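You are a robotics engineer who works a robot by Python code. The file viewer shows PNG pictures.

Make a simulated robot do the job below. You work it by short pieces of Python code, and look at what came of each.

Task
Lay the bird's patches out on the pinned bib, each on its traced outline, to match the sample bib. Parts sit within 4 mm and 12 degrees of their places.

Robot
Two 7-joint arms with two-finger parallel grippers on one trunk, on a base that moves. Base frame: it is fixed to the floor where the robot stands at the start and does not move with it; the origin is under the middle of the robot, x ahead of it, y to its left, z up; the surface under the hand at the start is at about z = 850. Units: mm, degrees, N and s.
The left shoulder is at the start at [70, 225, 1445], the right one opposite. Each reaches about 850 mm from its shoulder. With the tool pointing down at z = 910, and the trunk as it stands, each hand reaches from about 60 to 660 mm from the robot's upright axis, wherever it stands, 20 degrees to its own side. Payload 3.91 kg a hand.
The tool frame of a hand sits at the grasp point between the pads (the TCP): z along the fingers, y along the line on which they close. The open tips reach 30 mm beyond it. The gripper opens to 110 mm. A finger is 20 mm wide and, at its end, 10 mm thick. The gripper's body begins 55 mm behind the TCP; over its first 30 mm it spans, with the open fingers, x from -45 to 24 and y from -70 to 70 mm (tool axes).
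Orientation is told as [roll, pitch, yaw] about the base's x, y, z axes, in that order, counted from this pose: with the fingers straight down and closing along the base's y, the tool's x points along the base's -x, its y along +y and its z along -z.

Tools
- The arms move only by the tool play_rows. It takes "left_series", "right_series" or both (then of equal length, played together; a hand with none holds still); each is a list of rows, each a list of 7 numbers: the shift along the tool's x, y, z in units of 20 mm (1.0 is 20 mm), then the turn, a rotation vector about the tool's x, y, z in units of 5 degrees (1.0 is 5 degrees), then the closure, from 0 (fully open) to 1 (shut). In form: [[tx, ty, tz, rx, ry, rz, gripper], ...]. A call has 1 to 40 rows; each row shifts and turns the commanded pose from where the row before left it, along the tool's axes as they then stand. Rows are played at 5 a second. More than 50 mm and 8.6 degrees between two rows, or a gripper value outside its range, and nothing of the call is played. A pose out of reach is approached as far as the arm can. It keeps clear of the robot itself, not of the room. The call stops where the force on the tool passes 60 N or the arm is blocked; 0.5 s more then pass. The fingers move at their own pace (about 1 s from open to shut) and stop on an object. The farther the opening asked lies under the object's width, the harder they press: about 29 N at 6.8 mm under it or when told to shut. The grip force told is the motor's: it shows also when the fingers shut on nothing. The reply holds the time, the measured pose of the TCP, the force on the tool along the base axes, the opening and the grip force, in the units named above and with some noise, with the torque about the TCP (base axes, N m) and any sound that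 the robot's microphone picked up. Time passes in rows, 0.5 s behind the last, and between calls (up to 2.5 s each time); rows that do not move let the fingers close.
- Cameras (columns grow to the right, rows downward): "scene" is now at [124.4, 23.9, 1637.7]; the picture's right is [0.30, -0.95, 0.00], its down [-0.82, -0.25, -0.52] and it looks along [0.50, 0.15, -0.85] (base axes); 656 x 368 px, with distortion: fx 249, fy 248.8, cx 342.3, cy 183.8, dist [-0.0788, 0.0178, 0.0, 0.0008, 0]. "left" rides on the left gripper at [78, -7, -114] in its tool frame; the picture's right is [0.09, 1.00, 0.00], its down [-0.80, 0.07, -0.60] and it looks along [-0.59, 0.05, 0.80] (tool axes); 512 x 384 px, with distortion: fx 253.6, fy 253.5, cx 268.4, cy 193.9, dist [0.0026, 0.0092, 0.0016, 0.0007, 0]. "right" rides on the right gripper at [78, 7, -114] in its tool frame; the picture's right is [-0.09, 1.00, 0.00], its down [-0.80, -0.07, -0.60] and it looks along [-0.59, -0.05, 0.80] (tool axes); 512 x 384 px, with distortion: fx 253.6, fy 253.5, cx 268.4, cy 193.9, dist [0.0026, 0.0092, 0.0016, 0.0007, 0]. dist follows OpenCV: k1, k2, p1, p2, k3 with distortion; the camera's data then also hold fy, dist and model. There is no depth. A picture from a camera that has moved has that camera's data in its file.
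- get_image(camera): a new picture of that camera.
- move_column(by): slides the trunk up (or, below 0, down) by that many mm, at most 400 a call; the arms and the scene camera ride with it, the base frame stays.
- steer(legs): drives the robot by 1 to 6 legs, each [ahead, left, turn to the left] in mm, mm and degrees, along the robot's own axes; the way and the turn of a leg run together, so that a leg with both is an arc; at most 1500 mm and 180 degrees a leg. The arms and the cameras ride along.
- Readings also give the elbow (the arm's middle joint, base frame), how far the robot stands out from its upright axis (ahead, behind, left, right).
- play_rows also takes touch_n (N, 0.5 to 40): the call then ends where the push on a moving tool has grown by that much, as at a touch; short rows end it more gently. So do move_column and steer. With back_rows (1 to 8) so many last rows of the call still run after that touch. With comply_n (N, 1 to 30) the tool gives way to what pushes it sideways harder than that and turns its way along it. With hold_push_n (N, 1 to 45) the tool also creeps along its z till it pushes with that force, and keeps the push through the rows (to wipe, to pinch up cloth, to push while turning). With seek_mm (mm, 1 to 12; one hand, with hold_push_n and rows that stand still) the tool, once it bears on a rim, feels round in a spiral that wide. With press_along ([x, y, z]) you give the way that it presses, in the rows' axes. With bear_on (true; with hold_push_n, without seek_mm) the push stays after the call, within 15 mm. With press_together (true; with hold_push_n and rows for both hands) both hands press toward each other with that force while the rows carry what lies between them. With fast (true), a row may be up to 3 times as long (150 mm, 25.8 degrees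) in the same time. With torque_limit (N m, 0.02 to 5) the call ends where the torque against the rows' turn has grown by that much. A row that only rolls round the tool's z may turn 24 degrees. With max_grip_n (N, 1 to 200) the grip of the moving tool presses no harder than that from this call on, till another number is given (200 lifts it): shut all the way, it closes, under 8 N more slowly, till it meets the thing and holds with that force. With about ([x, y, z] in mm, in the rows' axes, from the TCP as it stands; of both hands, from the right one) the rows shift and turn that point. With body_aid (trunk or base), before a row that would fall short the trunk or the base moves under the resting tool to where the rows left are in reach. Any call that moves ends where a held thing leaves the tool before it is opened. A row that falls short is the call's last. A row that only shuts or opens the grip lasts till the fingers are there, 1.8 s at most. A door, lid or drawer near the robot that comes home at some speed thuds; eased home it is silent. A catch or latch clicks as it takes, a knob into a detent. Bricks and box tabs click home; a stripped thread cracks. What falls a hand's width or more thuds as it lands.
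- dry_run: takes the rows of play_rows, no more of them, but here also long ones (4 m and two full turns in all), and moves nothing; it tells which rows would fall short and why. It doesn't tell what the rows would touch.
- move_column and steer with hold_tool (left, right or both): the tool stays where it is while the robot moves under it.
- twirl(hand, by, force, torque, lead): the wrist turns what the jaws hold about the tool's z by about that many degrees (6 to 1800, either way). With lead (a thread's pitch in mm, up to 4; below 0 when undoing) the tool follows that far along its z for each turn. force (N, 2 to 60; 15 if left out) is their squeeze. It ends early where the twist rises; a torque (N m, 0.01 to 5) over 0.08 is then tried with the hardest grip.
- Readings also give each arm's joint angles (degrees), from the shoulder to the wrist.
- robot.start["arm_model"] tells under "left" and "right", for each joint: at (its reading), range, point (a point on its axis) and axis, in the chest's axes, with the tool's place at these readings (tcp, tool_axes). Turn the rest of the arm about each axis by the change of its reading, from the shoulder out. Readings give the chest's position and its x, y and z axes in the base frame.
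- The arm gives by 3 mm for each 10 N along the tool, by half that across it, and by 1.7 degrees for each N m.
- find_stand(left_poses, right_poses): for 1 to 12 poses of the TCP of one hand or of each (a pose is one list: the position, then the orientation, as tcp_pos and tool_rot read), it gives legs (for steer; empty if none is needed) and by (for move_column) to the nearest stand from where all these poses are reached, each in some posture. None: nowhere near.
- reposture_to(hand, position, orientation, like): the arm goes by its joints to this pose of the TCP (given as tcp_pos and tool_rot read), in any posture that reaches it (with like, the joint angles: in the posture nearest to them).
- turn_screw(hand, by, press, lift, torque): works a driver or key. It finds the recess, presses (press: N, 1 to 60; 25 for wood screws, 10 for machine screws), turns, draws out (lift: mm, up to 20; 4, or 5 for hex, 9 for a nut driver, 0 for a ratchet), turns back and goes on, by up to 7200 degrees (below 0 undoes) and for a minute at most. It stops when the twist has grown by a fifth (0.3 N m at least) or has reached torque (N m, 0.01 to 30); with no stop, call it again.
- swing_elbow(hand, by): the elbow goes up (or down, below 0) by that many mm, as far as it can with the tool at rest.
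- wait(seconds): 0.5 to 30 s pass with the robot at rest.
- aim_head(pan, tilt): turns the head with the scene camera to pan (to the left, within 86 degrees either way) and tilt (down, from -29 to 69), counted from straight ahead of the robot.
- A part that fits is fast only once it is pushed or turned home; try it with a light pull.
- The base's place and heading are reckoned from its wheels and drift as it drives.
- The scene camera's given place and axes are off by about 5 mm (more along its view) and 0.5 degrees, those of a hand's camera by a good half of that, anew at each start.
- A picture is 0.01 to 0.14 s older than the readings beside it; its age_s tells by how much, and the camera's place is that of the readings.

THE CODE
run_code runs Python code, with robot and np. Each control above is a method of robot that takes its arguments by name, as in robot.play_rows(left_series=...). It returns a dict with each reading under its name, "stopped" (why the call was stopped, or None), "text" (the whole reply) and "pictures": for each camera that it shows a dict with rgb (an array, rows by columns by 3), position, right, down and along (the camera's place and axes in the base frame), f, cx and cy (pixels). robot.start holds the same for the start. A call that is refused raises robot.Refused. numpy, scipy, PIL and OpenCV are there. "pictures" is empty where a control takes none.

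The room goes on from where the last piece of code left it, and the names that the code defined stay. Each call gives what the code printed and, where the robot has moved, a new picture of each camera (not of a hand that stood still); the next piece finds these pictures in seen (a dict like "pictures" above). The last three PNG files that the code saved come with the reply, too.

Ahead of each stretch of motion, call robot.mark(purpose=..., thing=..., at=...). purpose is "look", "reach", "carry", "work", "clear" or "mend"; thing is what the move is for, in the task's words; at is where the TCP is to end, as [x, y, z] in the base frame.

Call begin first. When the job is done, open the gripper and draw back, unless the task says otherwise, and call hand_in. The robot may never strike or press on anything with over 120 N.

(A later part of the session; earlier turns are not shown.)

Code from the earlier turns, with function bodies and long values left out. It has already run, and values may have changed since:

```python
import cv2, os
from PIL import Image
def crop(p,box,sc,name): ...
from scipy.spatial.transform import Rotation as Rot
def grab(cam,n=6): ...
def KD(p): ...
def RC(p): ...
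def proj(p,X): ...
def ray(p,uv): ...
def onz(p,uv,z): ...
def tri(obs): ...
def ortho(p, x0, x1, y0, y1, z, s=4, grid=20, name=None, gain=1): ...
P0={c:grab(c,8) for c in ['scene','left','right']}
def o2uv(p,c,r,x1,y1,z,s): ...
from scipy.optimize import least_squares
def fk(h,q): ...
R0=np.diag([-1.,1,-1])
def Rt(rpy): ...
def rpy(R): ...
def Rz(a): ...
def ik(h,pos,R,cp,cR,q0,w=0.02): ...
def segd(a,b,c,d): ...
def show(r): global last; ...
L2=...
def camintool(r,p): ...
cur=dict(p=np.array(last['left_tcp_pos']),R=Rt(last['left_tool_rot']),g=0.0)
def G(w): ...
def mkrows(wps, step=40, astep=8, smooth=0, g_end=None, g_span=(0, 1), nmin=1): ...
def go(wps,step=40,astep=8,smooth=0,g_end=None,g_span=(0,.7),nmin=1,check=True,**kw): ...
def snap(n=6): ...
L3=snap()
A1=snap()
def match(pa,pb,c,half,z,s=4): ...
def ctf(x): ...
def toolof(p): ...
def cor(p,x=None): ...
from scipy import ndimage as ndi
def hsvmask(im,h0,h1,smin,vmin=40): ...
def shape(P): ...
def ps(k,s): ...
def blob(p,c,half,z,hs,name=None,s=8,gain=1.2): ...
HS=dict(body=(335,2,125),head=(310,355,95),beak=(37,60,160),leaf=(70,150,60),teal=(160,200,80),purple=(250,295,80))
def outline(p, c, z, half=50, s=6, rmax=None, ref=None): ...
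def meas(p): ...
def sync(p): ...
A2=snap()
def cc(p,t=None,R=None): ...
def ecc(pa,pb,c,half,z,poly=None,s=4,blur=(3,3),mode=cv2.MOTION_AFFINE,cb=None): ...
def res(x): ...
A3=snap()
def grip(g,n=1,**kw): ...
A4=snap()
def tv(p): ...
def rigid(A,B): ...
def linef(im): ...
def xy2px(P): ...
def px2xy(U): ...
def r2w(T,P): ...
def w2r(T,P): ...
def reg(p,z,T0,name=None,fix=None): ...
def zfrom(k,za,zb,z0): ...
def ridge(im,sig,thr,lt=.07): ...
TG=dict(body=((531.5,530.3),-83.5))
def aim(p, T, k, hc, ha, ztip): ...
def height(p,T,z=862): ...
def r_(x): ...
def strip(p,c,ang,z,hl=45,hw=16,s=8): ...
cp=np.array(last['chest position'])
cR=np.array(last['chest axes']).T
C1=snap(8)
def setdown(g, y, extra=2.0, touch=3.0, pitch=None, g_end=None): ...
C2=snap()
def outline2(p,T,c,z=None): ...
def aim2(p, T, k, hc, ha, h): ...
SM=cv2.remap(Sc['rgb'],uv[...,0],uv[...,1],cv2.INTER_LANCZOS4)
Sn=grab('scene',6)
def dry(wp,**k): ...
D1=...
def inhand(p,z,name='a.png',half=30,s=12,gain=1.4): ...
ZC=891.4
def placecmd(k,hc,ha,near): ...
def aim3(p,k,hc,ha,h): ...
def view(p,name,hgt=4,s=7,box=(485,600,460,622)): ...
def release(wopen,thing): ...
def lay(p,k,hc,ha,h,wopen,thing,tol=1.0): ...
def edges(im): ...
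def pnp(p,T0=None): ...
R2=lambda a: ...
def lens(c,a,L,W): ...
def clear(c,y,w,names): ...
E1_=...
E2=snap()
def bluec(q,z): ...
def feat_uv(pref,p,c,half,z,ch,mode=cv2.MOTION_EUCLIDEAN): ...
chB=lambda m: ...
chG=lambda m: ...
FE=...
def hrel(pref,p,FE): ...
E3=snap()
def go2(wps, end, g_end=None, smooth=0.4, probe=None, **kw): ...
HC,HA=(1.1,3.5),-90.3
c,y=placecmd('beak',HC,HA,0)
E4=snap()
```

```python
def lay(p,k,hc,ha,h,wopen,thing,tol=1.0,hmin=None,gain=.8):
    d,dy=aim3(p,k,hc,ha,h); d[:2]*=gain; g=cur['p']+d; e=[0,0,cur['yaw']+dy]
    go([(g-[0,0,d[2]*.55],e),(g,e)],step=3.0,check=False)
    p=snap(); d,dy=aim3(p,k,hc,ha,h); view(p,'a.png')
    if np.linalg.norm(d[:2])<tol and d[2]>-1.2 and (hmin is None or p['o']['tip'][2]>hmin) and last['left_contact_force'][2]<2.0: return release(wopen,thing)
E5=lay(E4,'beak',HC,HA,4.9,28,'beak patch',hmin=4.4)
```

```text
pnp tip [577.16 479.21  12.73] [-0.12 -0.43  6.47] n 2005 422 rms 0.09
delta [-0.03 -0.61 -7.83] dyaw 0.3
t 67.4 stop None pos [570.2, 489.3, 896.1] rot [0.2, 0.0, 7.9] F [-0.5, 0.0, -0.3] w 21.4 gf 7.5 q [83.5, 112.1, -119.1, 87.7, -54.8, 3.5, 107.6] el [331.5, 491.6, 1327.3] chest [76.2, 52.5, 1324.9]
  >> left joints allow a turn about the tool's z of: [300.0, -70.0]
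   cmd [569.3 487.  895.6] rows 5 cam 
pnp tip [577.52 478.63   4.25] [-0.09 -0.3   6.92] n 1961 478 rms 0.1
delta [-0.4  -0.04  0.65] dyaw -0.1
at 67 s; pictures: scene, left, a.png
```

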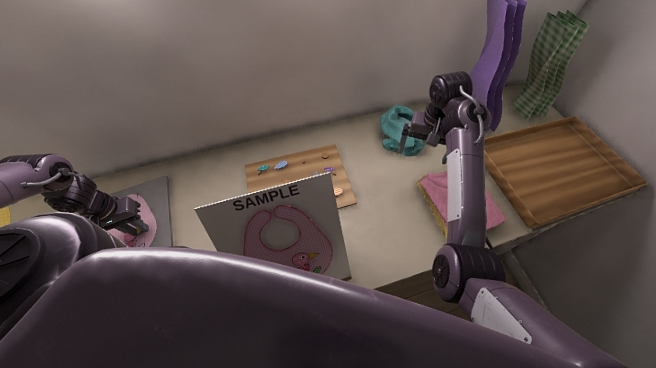

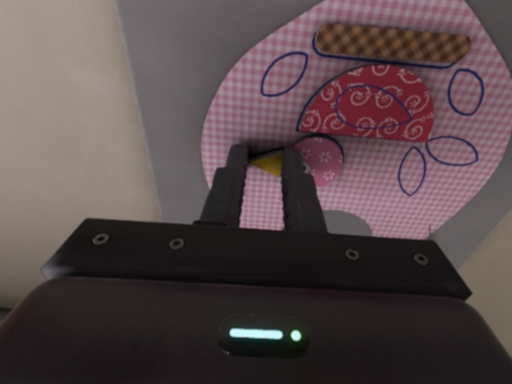

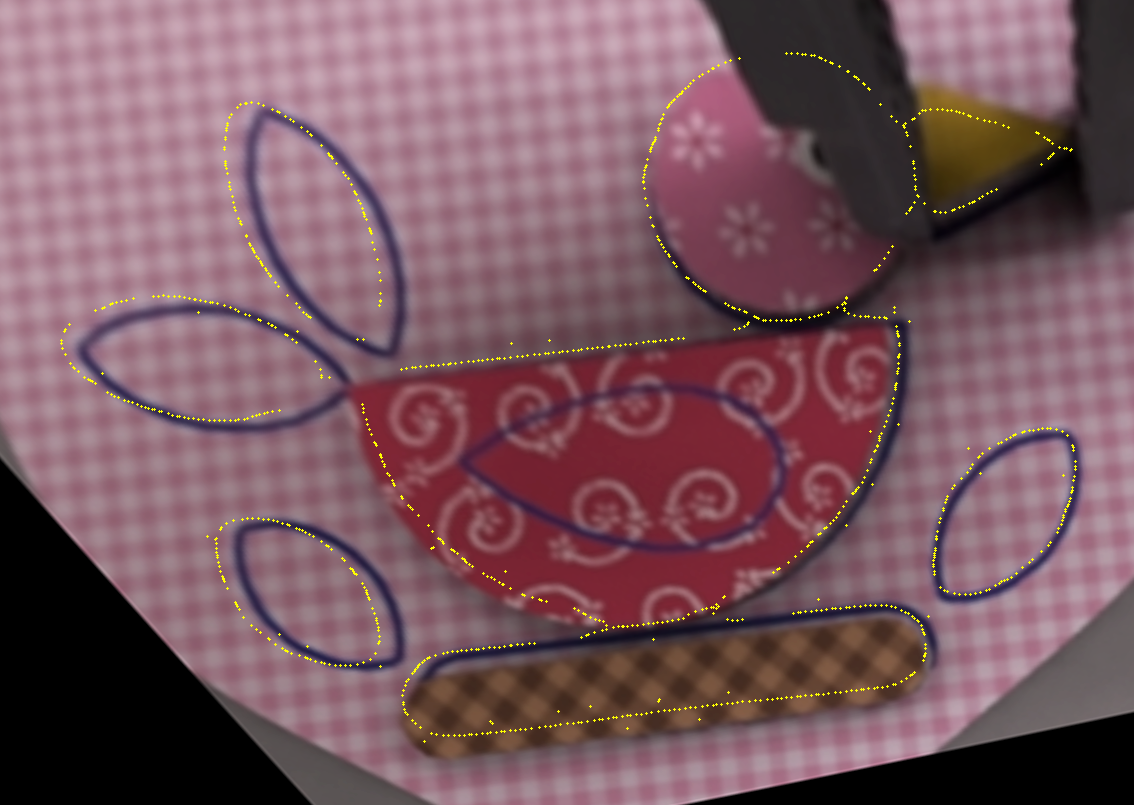

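```python
E5=release(27,'beak patch')
b=blob(E5['o']['cam'],(578,481),20,4,(30,60,110),'a.png',s=16);ps('beak',b);print(cv2.minEnclosingTriangle(b['P'].astype(np.float32).reshape(-1,1,2))[1].reshape(3,2))
ims=[strip(cor(p),(692,117),-72,866,hl=40,hw=20,s=7) for p in (L3,C1,C2,D1,L2)]+[strip(cor(P0['left']),(692,112),-72,866,hl=40,hw=20,s=7)]
Image.fromarray(np.clip(np.hstack([np.vstack(ims[:3]),np.vstack(ims[3:])])*1.4,0,255).astype(np.uint8)).save('c.png')
```

```text
t 68.1 stop None pos [570.4, 488.8, 896.1] rot [0.2, 0.0, 7.9] F [-0.4, -0.5, 0.1] w 27.5 gf 0.0 q [83.5, 112.0, -119.1, 87.6, -54.9, 3.6, 107.7] el [331.5, 491.6, 1327.3] chest [76.1, 52.4, 1324.9]
  >> left joints allow a turn about the tool's z of: [300.0, -70.0]
t 69.0 stop None pos [569.1, 487.6, 930.0] rot [0.2, 0.1, 8.0] F [0.2, 0.3, 0.9] w 27.6 gf 0.1 q [82.0, 115.6, -111.4, 90.8, -61.2, 2.9, 106.9] el [315.5, 495.8, 1332.0] chest [76.2, 52.4, 1324.9]
  >> left joints allow a turn about the tool's z of: [300.0, -70.0]
   cmd [569.3 487.  930. ] rows 2 cam 
pnp tip [576.47 478.18  37.4 ] [ 0.05 -0.21  6.97] n 1951 220 rms 0.09
beak c [578.2 481.5] box [578.6 478.8] ang -82.9 L 21.4 W 17.3 area 224
[[586.9251  490.62885]
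 [580.2427  464.98285]
 [567.6064  488.2536 ]]
view tan 0.066 -0.281
view tan -0.031 0.635
view tan -0.03 0.844
view tan 0.775 -0.723
view tan 0.049 -0.21
view tan 0.407 -0.803
at 69 s; pictures: scene, left, b.png, a.png, c.png
```

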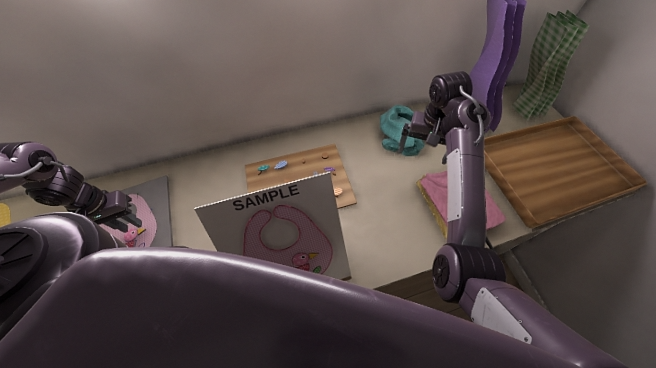

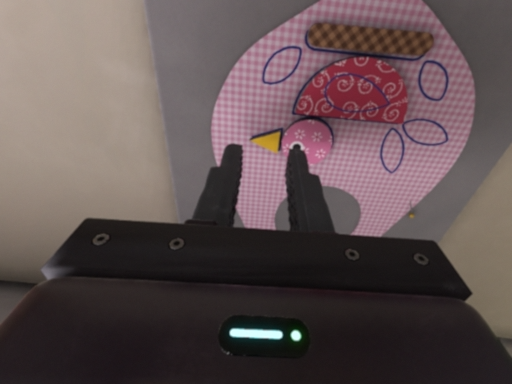

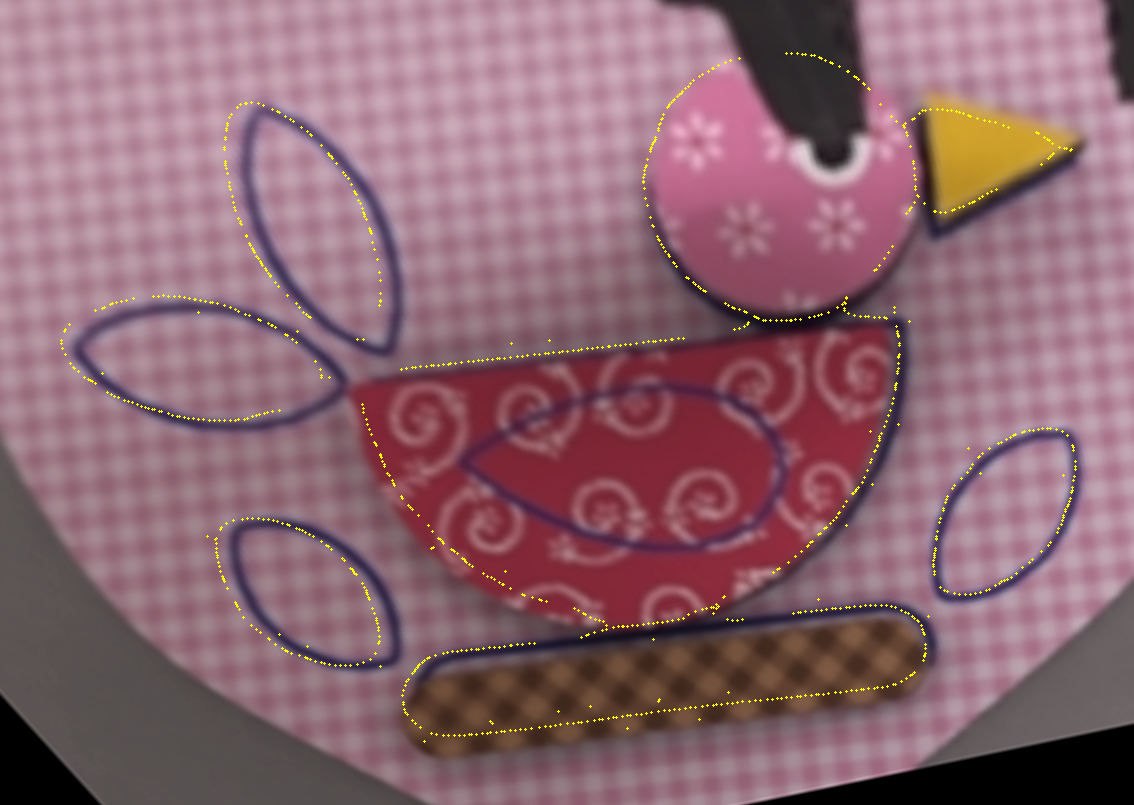

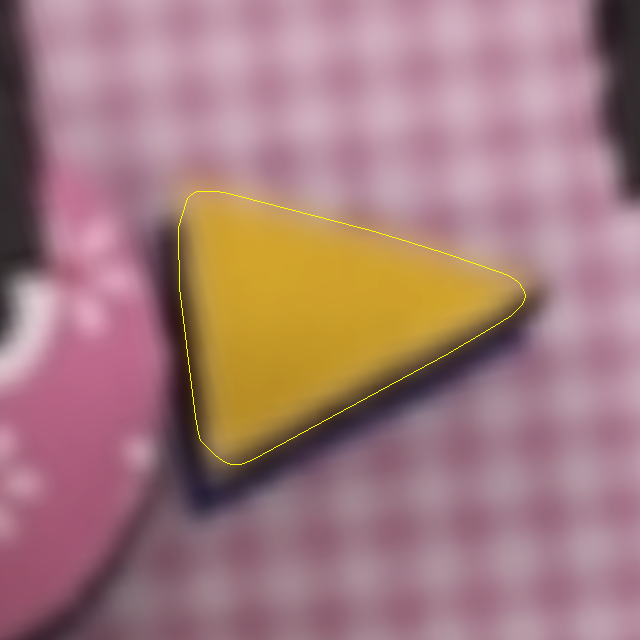

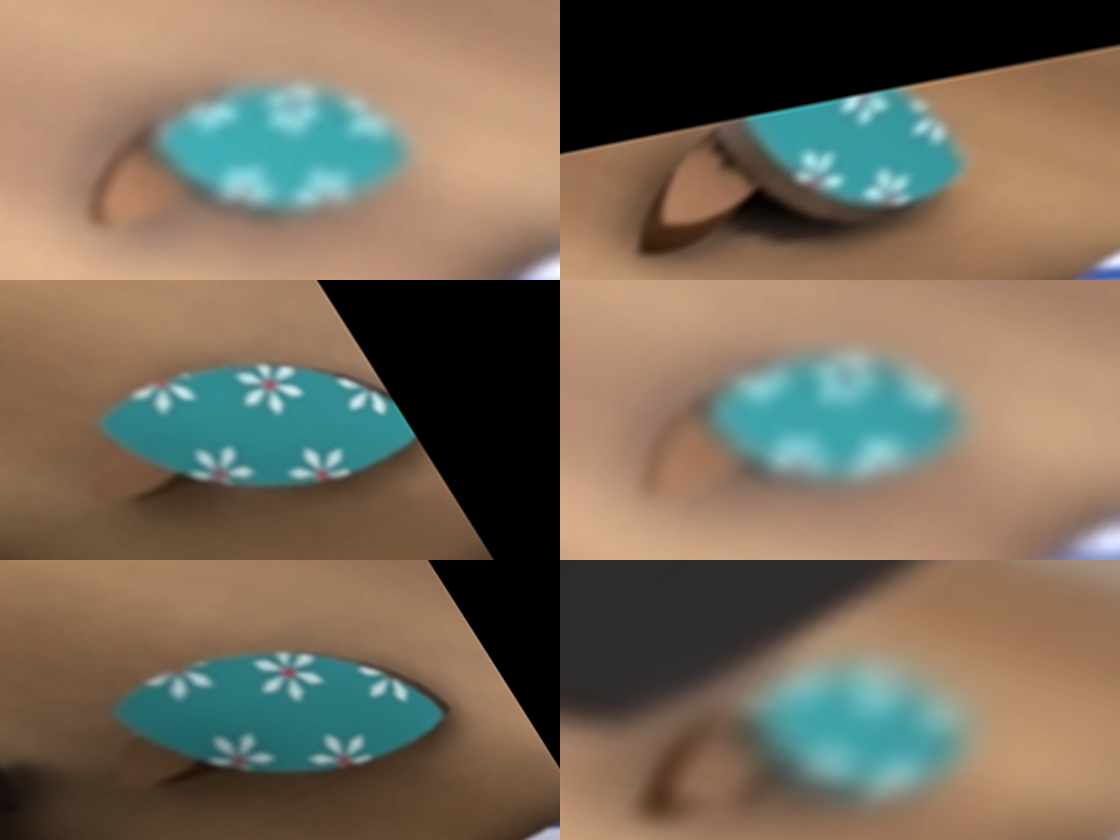

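```python
def s2uv(p,c,ang,z,col,row,hl=40,hw=20,s=7):
    u=np.array([np.cos(np.radians(ang)),np.sin(np.radians(ang)),0]); n=np.array([u[1],-u[0],0])
    return proj(p,np.r_[c,z]+(col/s-hl)*u+(row/s-hw)*n)
F={'f2':[(C2,288,112),(D1,306,102),(C1,269,105),(L3,293,103)],'f3':[(C2,388,122),(D1,374,124),(C1,372,115),(L3,366,117)],'f4':[(C2,239,200),(D1,256,179),(C1,219,194),(L3,243,190)],'f5':[(C2,343,201),(D1,328,196),(C1,323,195),(L3,323,192)],'tip':[(C2,443,154),(D1,404,161),(C1,426,148),(L3,412,151)]}
X=np.array([tri([(cor(p),s2uv(cor(p),(692,117),-72,866,a,b)) for p,a,b in v])[0] for v in F.values()]); print(X.round(1))
nT=np.linalg.svd(X-X.mean(0))[2][2]; nT*=np.sign(nT[2]); print(nT)
def onplane(p,uv,X0,n):
    d=ray(p,uv); return p['position']+d*(((X0-p['position'])@n)/(d@n))[:,None]
tp=onplane(cor(C2),[s2uv(cor(C2),(692,117),-72,866,*k) for k in [(112,152),(443,154),(288,112)]],X.mean(0),nT); tp+=X[0]-tp[2]; print(tp,np.linalg.norm(tp[0]-tp[1]))
cT=tp[:2].mean(0); uT=(tp[1]-tp[0]); uT/=np.linalg.norm(uT); FT=np.c_[uT,np.cross(nT,uT),nT]; print(cT,rpy(FT@R0))
def planeview(p,c,Fm,hl=25,hw=14,s=6):
    a,b=np.meshgrid(np.arange(-hl,hl,1/s),-np.arange(-hw,hw,1/s)); uv=proj(p,c+a[...,None]*Fm[:,0]+b[...,None]*Fm[:,1]).astype(np.float32)
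    return cv2.remap(p['rgb'],uv[...,0],uv[...,1],cv2.INTER_CUBIC)
t_=planeview(cor(C2),cT-(X[0]-onplane(cor(C2),s2uv(cor(C2),(692,117),-72,866,288,112),X.mean(0),nT)[0]),FT)
Mx=cv2.getRotationMatrix2D((222,334),15,1); Mx[:,2]+=np.array([150,84])-[222,334]; sm=cv2.warpAffine(SM,Mx,(300,168))
tb=ndi.gaussian_filter(t_,(9,9,0))
Image.fromarray(cv2.resize(np.clip(np.vstack([sm*2.8,tb*1.4,tb[::-1,::-1]*1.4]),0,255).astype(np.uint8),None,fx=2,fy=2)).save('a.png')
```

```text
[[696.7 116.9 868.1]
 [699.1 105.2 864.8]
 [683.  119.9 868.4]
 [686.5 108.  865.3]
 [696.9  97.4 862.9]]
[-0.03084568 -0.25961617  0.96521914]
[[685.40340346 134.24979085 872.42960661]
 [696.59359786  97.34586176 862.86111896]
 [696.71027405 116.92862201 868.13204645]] 39.732560813761815
[690.99850066 115.79782631 867.64536278] [  6.0187197   13.93507968 -73.13138396]
at 69 s; pictures: a.png
```

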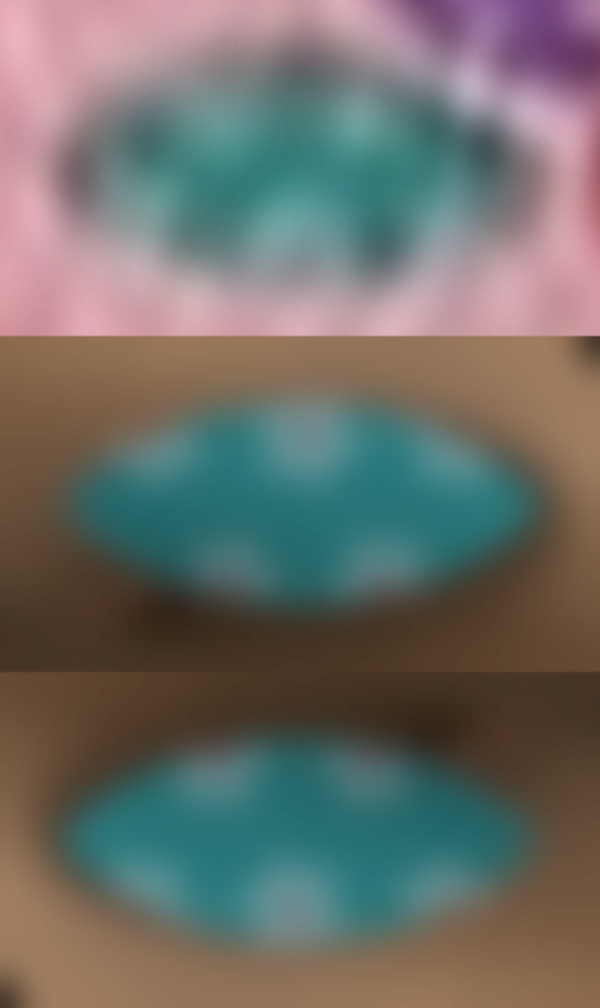

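```python
eT=[-6,-14,-253.1]; RT_=Rt(eT); gT=cT+(3.3-30)*RT_[:,2]; print(gT,RT_[:,2])
q,e,P=ik('left',gT,RT_,cp,cR,np.array([90,55,-122,90,-50,0,-100.]));print(q.round(),round(e,1))
for y in (82,):
    q,e,P=ik('left',np.array([540,603,893]),Rt([0,0,y]),cp,cR,np.array([80,115,-122,70,-50,10,160.]));print(q.round(),round(e,1))
dry([([650,250,935],[3,7,-50]),(gT-25*RT_[:,2],[6,14,-73.1]),(gT,[6,14,-73.1]),(gT-35*RT_[:,2],[6,14,-73.1]),([540,603,930],[0,0,82.2]),([540,603,892],[0,0,82.2])],step=48,astep=8.5)
```

```text
[690.19557058 108.83999935 893.41033799] [ 0.03007229  0.26059277 -0.96498034]
[  90.   43. -128.   74.  -67.    2.  -97.] 0.0
[  82.  111. -126.   68.  -50.   17.  168.] 0.0
32 every row is in reach
at 69 s; pictures: scene
```

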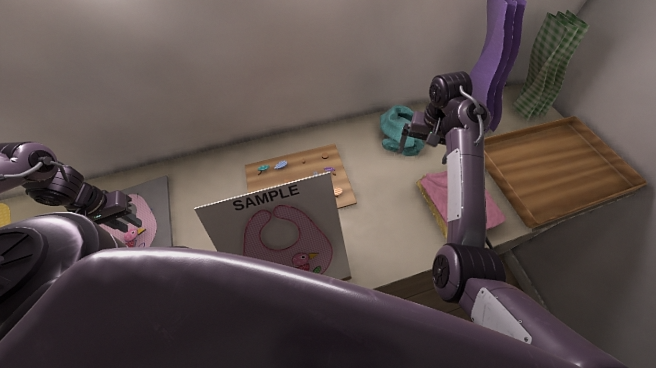

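```python
eT=[6,14,-73.1]; RT_=Rt(eT); OFF=np.array([.3,1.0,1.0])
robot.mark(purpose='reach',thing='teal tail feather patch',at=[float(v) for v in gT])
go2([([650,250,935],[3,7,-50]),(gT-OFF-32*RT_[:,2],eT)],gT-OFF-12*RT_[:,2],g_end=G(27.5),probe=[([625,-90,895],[0,0,-100])])
F1=snap(); b=blob(tv(F1),(0,0),28,3.3-12,HS['teal'],'a.png',s=12); ps('teal',b); print(meas(F1),gT-12*RT_[:,2])
```

```text
t 72.8 stop None pos [688.8, 106.2, 906.5] rot [6.0, 14.2, -73.0] F [0.6, -1.1, 0.3] w 27.6 gf 0.0 q [86.7, 46.8, -117.3, 76.5, -73.5, -3.8, 81.2] el [547.5, 249.8, 1303.1] chest [77.0, 50.0, 1323.9]
  >> left joints allow a turn about the tool's z of: [260.0, -90.0]
cmd [689.5 104.7 904. ] 17
teal c [-1.6  0.6] box [-1.5  0.5] ang -0.2 L 37.6 W 15.8 area 432
[688.71140407 105.53265668 905.82001555] [689.83470312 105.71288611 904.99010212]
at 73 s; pictures: scene, left, a.png
```

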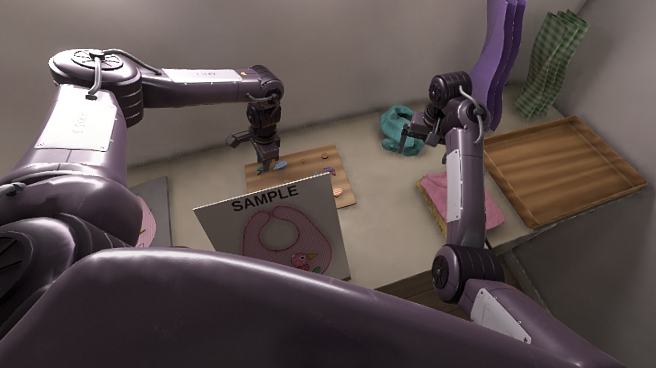

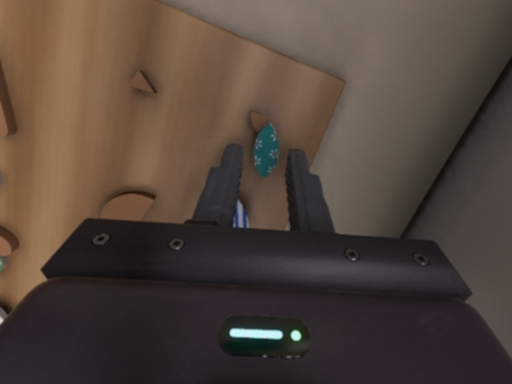

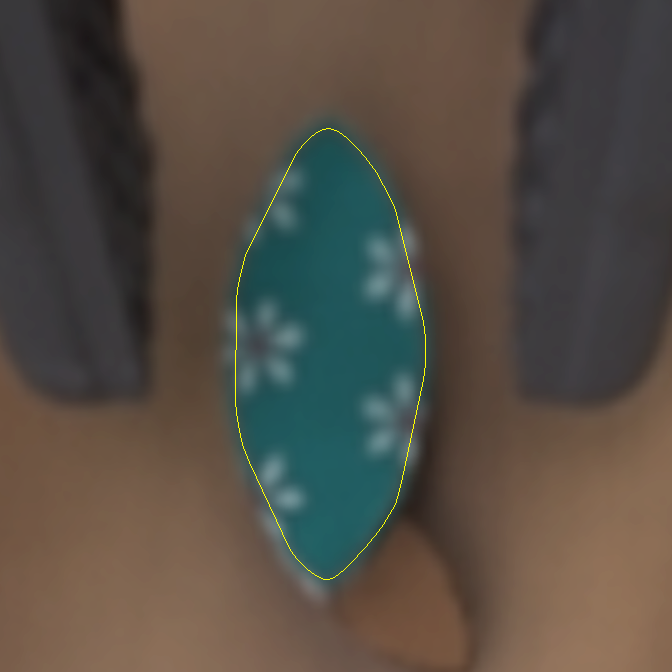

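```python
def handmove(d):
    # d in the hand's frame (x away from the camera, z up)
    return cur['p']+cur['R']@R0@np.array(d,float)
g1=handmove([-1.0,.6,-7.5]); g2=handmove([-1.0,.6,-13.3])
r=go([(g1,eT),(g2,eT)],step=4.5,check=False,touch_n=4)
F2=snap(); b=blob(tv(F2),(0,0),28,3.5,HS['teal'],s=12); ps('teal',b); print(meas(F2),gT)
if not r['stopped'] and abs(b['c'][1])<2:
    grip(1.0,max_grip_n=6); F3=snap(); inhand(F3,3.5); ps('teal',blob(tv(F3),(0,0),28,3.5,HS['teal'],s=12))
```

```text
t 74.3 stop None pos [690.3, 111.4, 892.0] rot [6.0, 14.2, -73.0] F [-0.2, 0.4, 0.2] w 27.6 gf 0.1 q [85.1, 46.6, -117.6, 75.4, -71.8, -4.1, 80.6] el [546.1, 252.5, 1293.5] chest [77.1, 49.9, 1323.9]
  >> left joints allow a turn about the tool's z of: [260.0, -100.0]
   cmd [690.2 109.3 891.5] rows 5 cam 
teal c [-0.2  0.2] box [-0.1  0.1] ang -0.4 L 38.2 W 16.7 area 454
[690.21303609 110.4139162  892.28547304] [690.19557058 108.83999935 893.41033799]
t 75.7 stop None pos [689.2, 111.2, 891.5] rot [6.0, 14.1, -73.0] F [0.0, -0.6, 0.6] w 16.4 gf 5.9 q [85.1, 46.7, -117.5, 75.3, -71.8, -4.1, 80.5] el [550.4, 250.9, 1295.7] chest [77.1, 49.9, 1323.9]
  >> left joints allow a turn about the tool's z of: [260.0, -100.0]
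teal c [ 0.6 -0.7] box [ 0.9 -0.7] ang -1.9 L 38.0 W 15.7 area 432
at 76 s; pictures: scene, left, a.png
```

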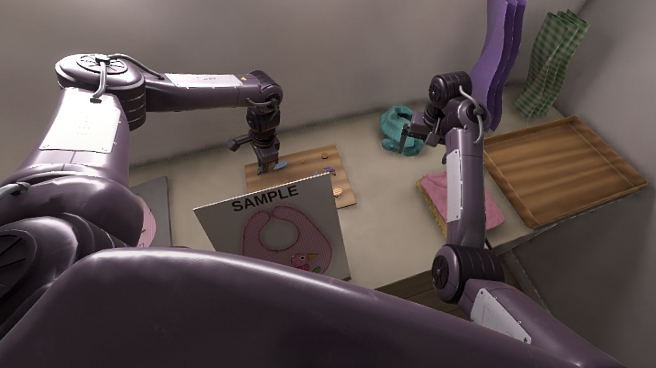

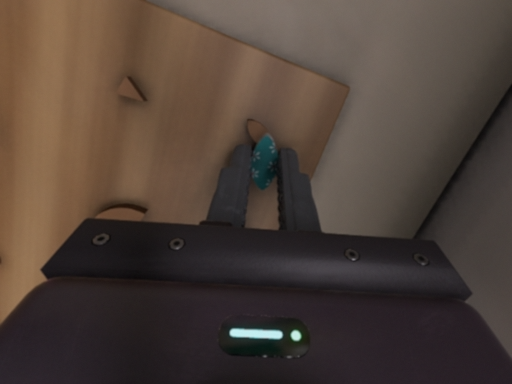

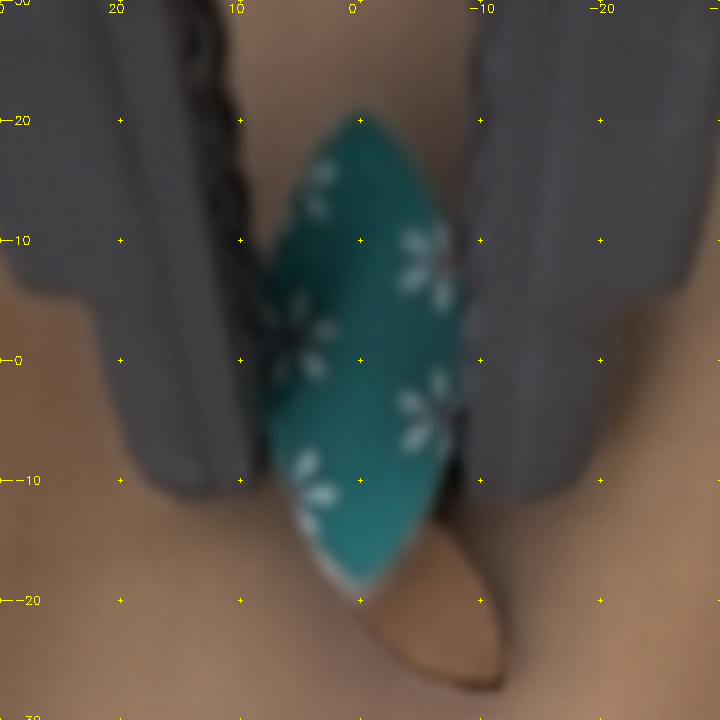

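```python
TG['teal']=((548.8,595.0),81.3); HC,HA=(.8,-.2),0
c,y=placecmd('teal',HC,HA,80);print(c,y)
robot.mark(purpose='carry',thing='teal tail feather patch',at=[float(c[0]),float(c[1]),893])
go2([(cur['p']+[0,0,28],eT),([665,200,935],[4,10,-48]),([*c,926],[0,0,y])],[*c,ZC+9])
F4=snap(); aim3(F4,'teal',HC,HA,.7); view(F4,'a.png',13); inhand(F4,4,'b.png')
```

```text
[538.9567548  602.66198241] 82.17
t 81.4 stop None pos [538.8, 603.4, 901.4] rot [-0.1, -0.3, 82.0] F [-0.4, 0.0, 0.5] w 16.3 gf 5.7 q [97.6, 117.9, -125.1, 67.2, -62.0, 7.1, 157.8] el [301.0, 493.2, 1296.9] chest [75.8, 52.8, 1325.1]
  >> left joints allow a turn about the tool's z of: [360.0, -30.0]
cmd [539.  602.7 900.4] 26
pnp tip [548.43 594.2    8.27] [-0.35 -0.43 81.01] n 1418 954 rms 0.1
delta [ 0.05  0.04 -7.57] dyaw 0.3
at 81 s; pictures: scene, left, a.png, b.png
```

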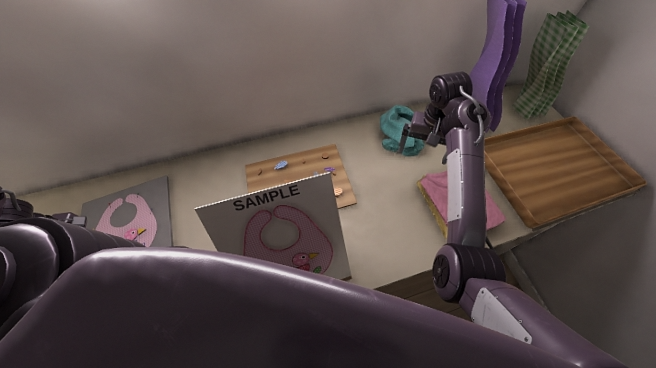

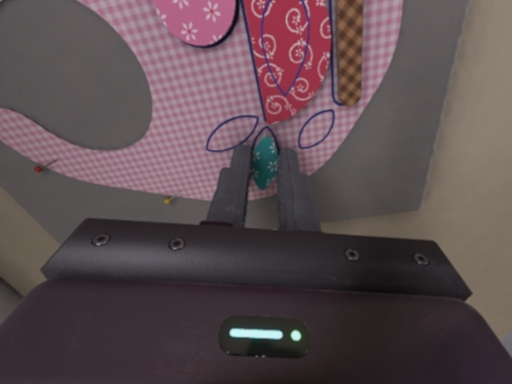

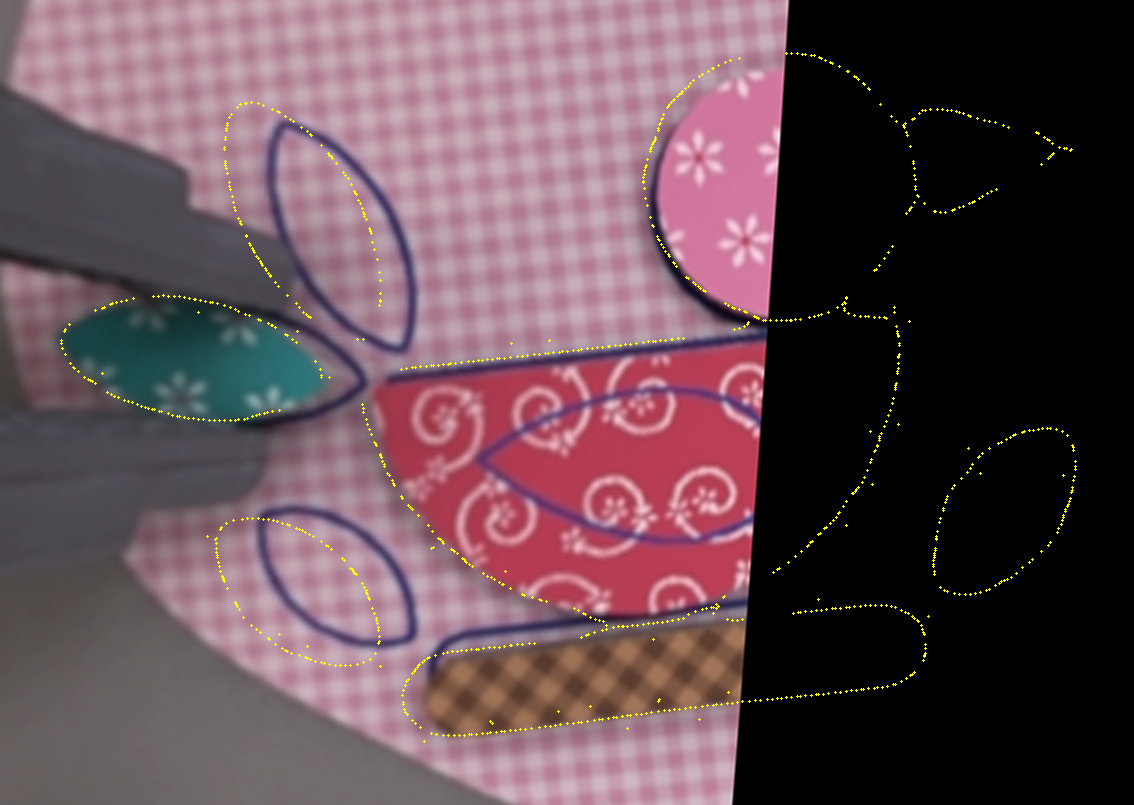

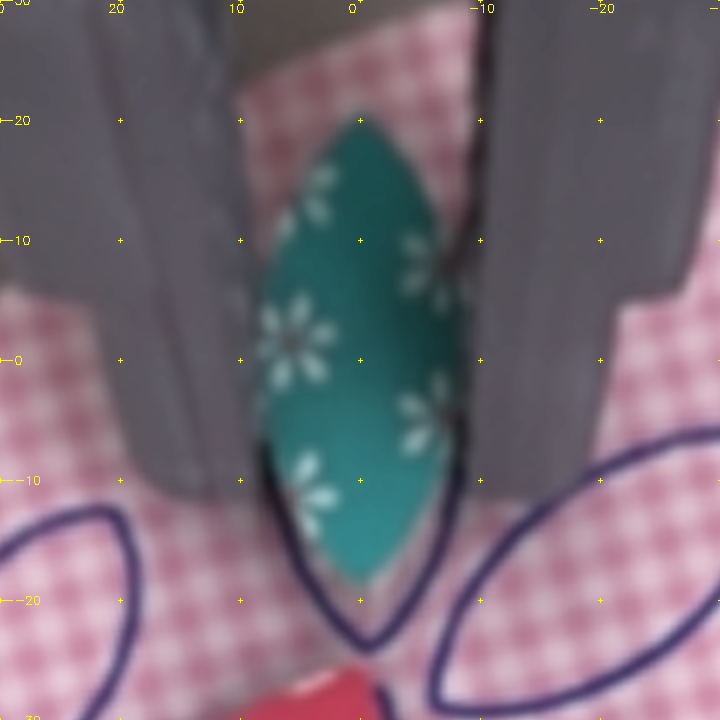

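```python
F5=lay(F4,'teal',HC,HA,.9,24,'teal tail feather patch')
if F5: ps('teal',blob(F5['o']['cam'],(549,595),26,4,HS['teal'],s=12))
ims=[strip(cor(p),(626,-84),62,866,hl=40,hw=20,s=7) for p in (L3,L2,A1,E1_)]+[strip(P0['right'],(624,-98),62,866,hl=40,hw=20,s=7),strip(Sn,(636,-86),62,866,hl=40,hw=20,s=7)]
Image.fromarray(np.clip(np.hstack([np.vstack(ims[:3]),np.vstack(ims[3:])])*1.4,0,255).astype(np.uint8)).save('c.png')
```

```text
pnp tip [548.43 594.2    8.27] [-0.35 -0.43 81.01] n 1418 954 rms 0.1
delta [ 0.05  0.04 -7.37] dyaw 0.3
t 82.4 stop None pos [539.1, 604.7, 894.4] rot [0.1, -0.1, 82.5] F [0.0, 0.2, 0.8] w 16.3 gf 5.4 q [98.8, 117.2, -127.3, 66.2, -61.0, 7.6, 158.4] el [306.9, 493.9, 1293.9] chest [75.7, 52.8, 1325.1]
  >> left joints allow a turn about the tool's z of: [360.0, -30.0]
   cmd [539.  602.7 893. ] rows 4 cam 
pnp tip [548.15 594.85   1.27] [-0.22 -0.38 81.52] n 1361 893 rms 0.1
delta [ 0.34 -0.61 -0.37] dyaw -0.2
t 83.2 stop None pos [539.6, 604.5, 894.2] rot [0.2, -0.1, 82.5] F [0.4, 0.3, -0.2] w 24.3 gf 0.0 q [98.8, 117.1, -127.5, 66.0, -61.0, 7.7, 158.4] el [307.6, 493.5, 1293.3] chest [75.8, 52.8, 1325.1]
  >> left joints allow a turn about the tool's z of: [360.0, -30.0]
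t 84.5 stop None pos [539.6, 602.7, 933.3] rot [0.1, -0.1, 82.5] F [-1.1, 0.1, 1.4] w 24.3 gf 0.1 q [93.6, 119.8, -116.8, 70.0, -66.9, 6.0, 158.0] el [290.7, 497.9, 1307.0] chest [75.9, 52.8, 1325.1]
  >> left joints allow a turn about the tool's z of: [360.0, -20.0]
   cmd [539.  602.7 930. ] rows 4 cam 
pnp tip [548.68 594.42  38.71] [-0.17 -0.41 81.53] n 1343 892 rms 0.1
teal c [548.8 594.7] box [548.7 594.9] ang 81.2 L 38.6 W 17.0 area 464
view tan -0.355 0.766
view tan -0.264 0.568
view tan -0.473 0.874
view tan 0.112 1.1
view tan -0.318 -0.041
view tan -0.677 -0.202
at 84 s; pictures: scene, left, a.png, b.png, c.png
```

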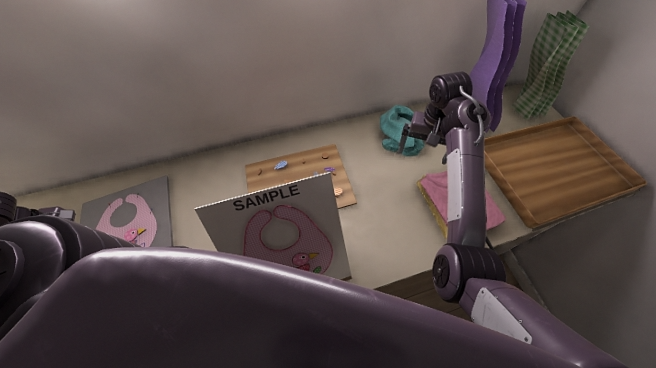

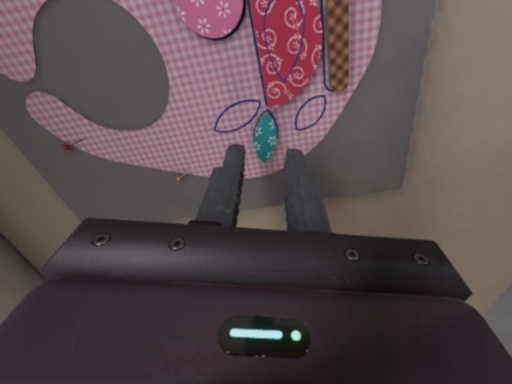

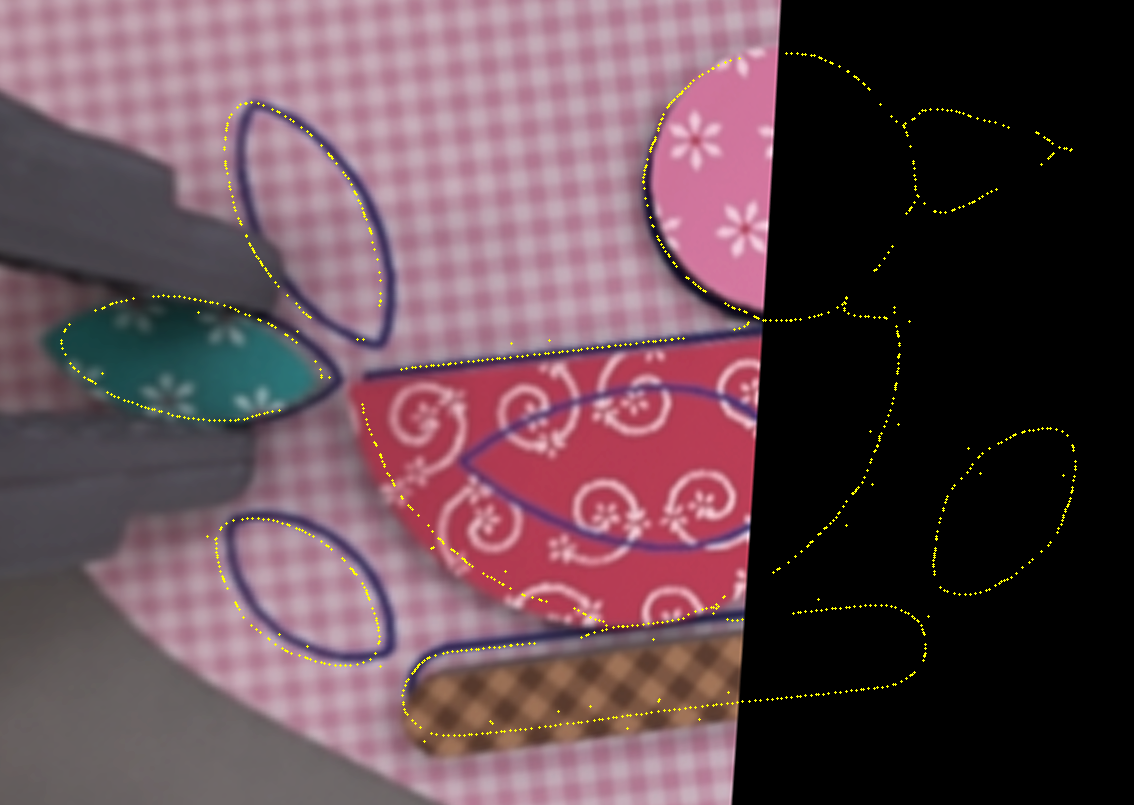

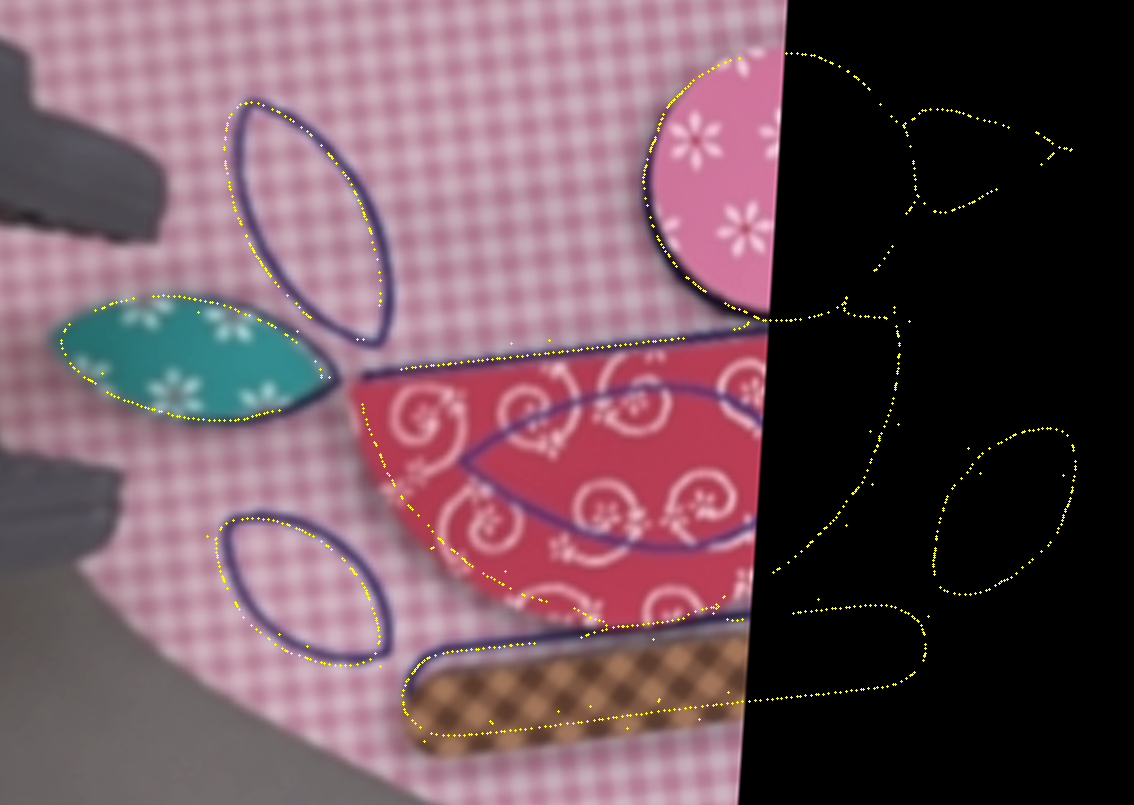

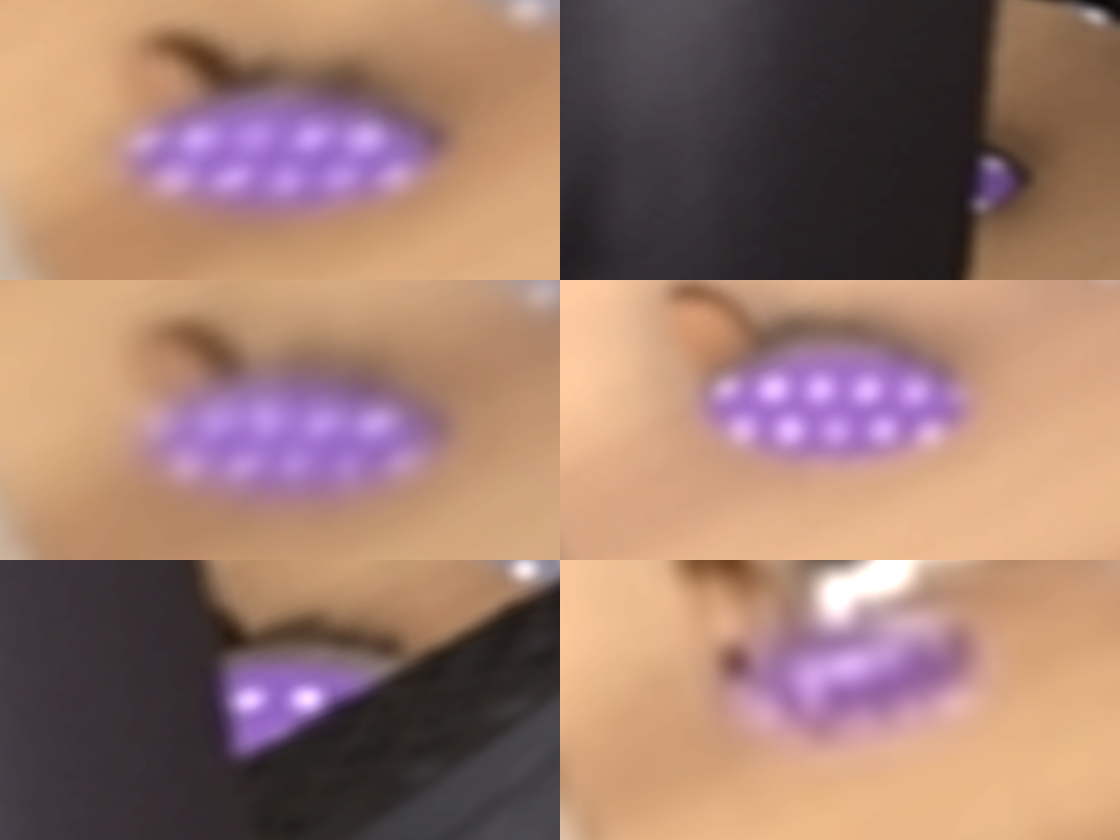

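```python
nP=np.array([.336,.061,1]);nP/=np.linalg.norm(nP); uP=-np.array([np.cos(np.radians(62)),np.sin(np.radians(62)),0]); uP[2]=-(uP@nP)/nP[2]; uP/=np.linalg.norm(uP)
eP=list(rpy(np.c_[uP,np.cross(nP,uP),nP]@R0)); RP_=Rt(eP); cP=onz(cor(L3),s2uv(cor(L3),(626,-84),62,866,279,156),867.5)[0]; gP=cP+(3.3-30)*RP_[:,2]; print(eP,cP,gP)
q,e,P=ik('left',gP,RP_,cp,cR,np.array([85,20,-120,60,-70,10,50.]));print(q.round(),round(e,1),P[3:5].round())
robot.mark(purpose='reach',thing='purple tail feather patch',at=[float(v) for v in gP])
go2([([620,200,935],[0,0,-35]),(gP-OFF-36*RP_[:,2],eP)],gP-OFF-15*RP_[:,2],g_end=G(27.5),probe=[(gP-OFF+[0,0,-3],eP)])
G1=snap(); b=blob(tv(G1),(0,0),28,3.3-15,HS['purple'],'a.png',s=12); ps('purple',b); print(meas(G1),gP-15*RP_[:,2])
```

```text
[np.float64(-14.69362944247396), np.float64(-11.947675315201925), np.float64(-117.99999999999999)] [628.01227775 -83.92903488 867.5       ] [636.50209655 -82.38772849 892.76731785]
[  80.   22. -114.   48.  -69.   29.   32.] 0.0 [[ 536.  125. 1268.]
 [ 688.  -84. 1146.]]
t 90.9 stop None pos [641.2, -80.4, 905.8] rot [-14.9, -11.8, -118.1] F [-1.0, 0.1, 0.6] w 27.4 gf 0.1 q [85.4, 24.0, -119.9, 55.2, -64.6, 32.2, 38.3] el [547.2, 130.4, 1290.8] chest [76.6, 49.0, 1324.8]
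  >> left joints allow a turn about the tool's z of: [230.0, -150.0]
cmd [641.  -82.5 906. ] 31
purple c [-0.7  0.7] box [-0.9  0.8] ang -4.7 L 37.8 W 16.5 area 448
[641.43070898 -81.97832484 905.78045493] [641.27165767 -81.52182603 906.96244024]
at 91 s; pictures: scene, left, a.png
```

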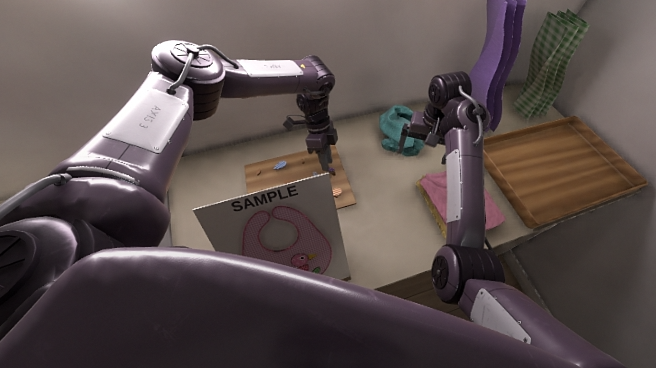

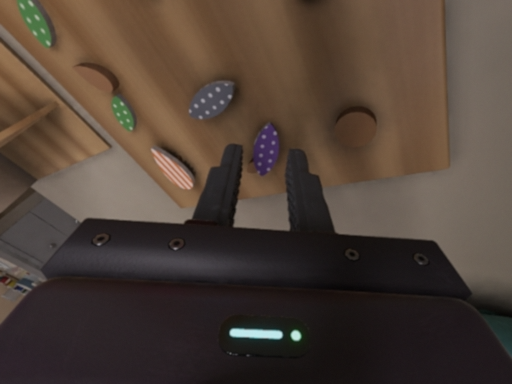

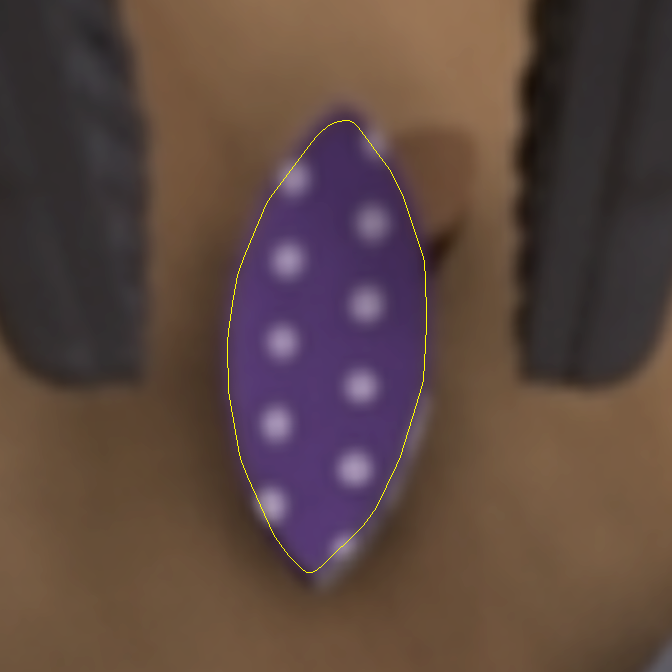

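```python
def dots(p,c,half,z,mask_hs,s=12):
    im=ortho(p,c[0]-half,c[0]+half,c[1]-half,c[1]+half,z,s); b=blob(p,c,half,z,mask_hs,s=s)
    f=im.astype(float).min(2); f=-ndi.gaussian_laplace(f,11); mx=(f==ndi.maximum_filter(f,41))&(f>.25*f.max()); D=[]
    for r,cc_ in np.argwhere(mx):
        P=(c[0]+half-(r+.5)/s,c[1]+half-(cc_+.5)/s)
        if cv2.pointPolygonTest(b['P'].astype(np.float32),P,True)>1.8: D.append(P)
    return np.array(D),b
for p in (G1,A1):
    D,b=dots(cor(p),(609,-40),24,869.5,lambda im:im[...,2].astype(int)-im[...,0]>-5); L=(D-b['c'])@R2(b['a']); print(L[np.lexsort((L[:,0],L[:,1]>0))].round(2).tolist())
D,b=dots(tv(G1),(0,0),28,-11.7,HS['purple']); print(D.round(2).tolist())
L=(D-b['c'])@R2(b['a']); idx=np.c_[np.round(L[:,0]/3.42)/2,np.sign(L[:,1])/2]; uvG=proj(tv(G1),np.c_[D,np.full(len(D),-11.7)])
for pitch in (6.8,6.9,7.0):
    f=lambda x:(proj(tv(G1),Rot.from_euler('xyz',x[3:],degrees=True).apply(np.c_[idx*pitch,0*D[:,0]])+x[:3])-uvG).ravel()
    s=least_squares(f,[0,0,-11.7,0,0,-4]); t,R=toolof(G1); print(pitch,s.x.round(1),s.fun.std().round(2),(t+R@R0@(s.x[:3]-[0,0,30])).round(1),rpy(R@R0@Rot.from_euler('xyz',s.x[3:],degrees=True).as_matrix()@R0).round(1))
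ortho(cor(G1),500,660,-130,70,865.5,6,grid=10,name='a.png',gain=1.4)
for p in (L3,G1): ps('grey',blob(cor(p),(609,-40),24,869.5,lambda im:im[...,2].astype(int)-im[...,0]>-5)); ps('purple',blob(cor(p),(627,-85),28,867.5,HS['purple'])); print(cor(p)['position'])
```

```text
[[-7.11, -3.84], [-0.25, -3.89], [6.55, -3.84], [-10.48, 2.92], [-3.77, 2.98], [3.1, 2.94], [9.98, 2.97]]
[[-7.01, -4.82], [0.05, -4.7], [6.94, -4.56], [-10.41, 2.35], [-3.56, 2.25], [3.37, 2.13], [10.33, 2.18]]
[[9.38, -3.04], [6.29, 3.96], [2.54, -2.54], [-0.54, 4.46], [-4.21, -2.12], [-7.38, 4.96], [-11.12, -1.54]]
6.8 [ -0.9   1.1 -11.3  -3.1  -0.4  -4.2] 0.04 [629.8 -85.7 866.2] [ -17.   -13.4 -122.1]
6.9 [  0.2   1.1 -13.6  -3.1  -0.4  -4.2] 0.04 [628.6 -86.8 864.3] [ -17.   -13.4 -122.1]
7.0 [  1.4   1.2 -15.8  -3.1  -0.4  -4.2] 0.04 [627.4 -88.  862.4] [ -17.   -13.4 -122.1]
grey c [611.6 -38.9] box [611.3 -38.7] ang 11.6 L 33.2 W 15.0 area 376
purple c [627.7 -83. ] box [627.8 -83.1] ang 62.6 L 38.2 W 13.5 area 383
[ 641.70328299  200.31825565 1203.17800663]
grey c [613.7 -41.8] box [613.6 -41.9] ang 10.8 L 37.5 W 16.0 area 437
purple c [629.7 -85.2] box [629.8 -85.2] ang 53.3 L 43.4 W 16.5 area 515
[710.22275053  -7.03203313 997.67232649]
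at 91 s; pictures: a.png
```

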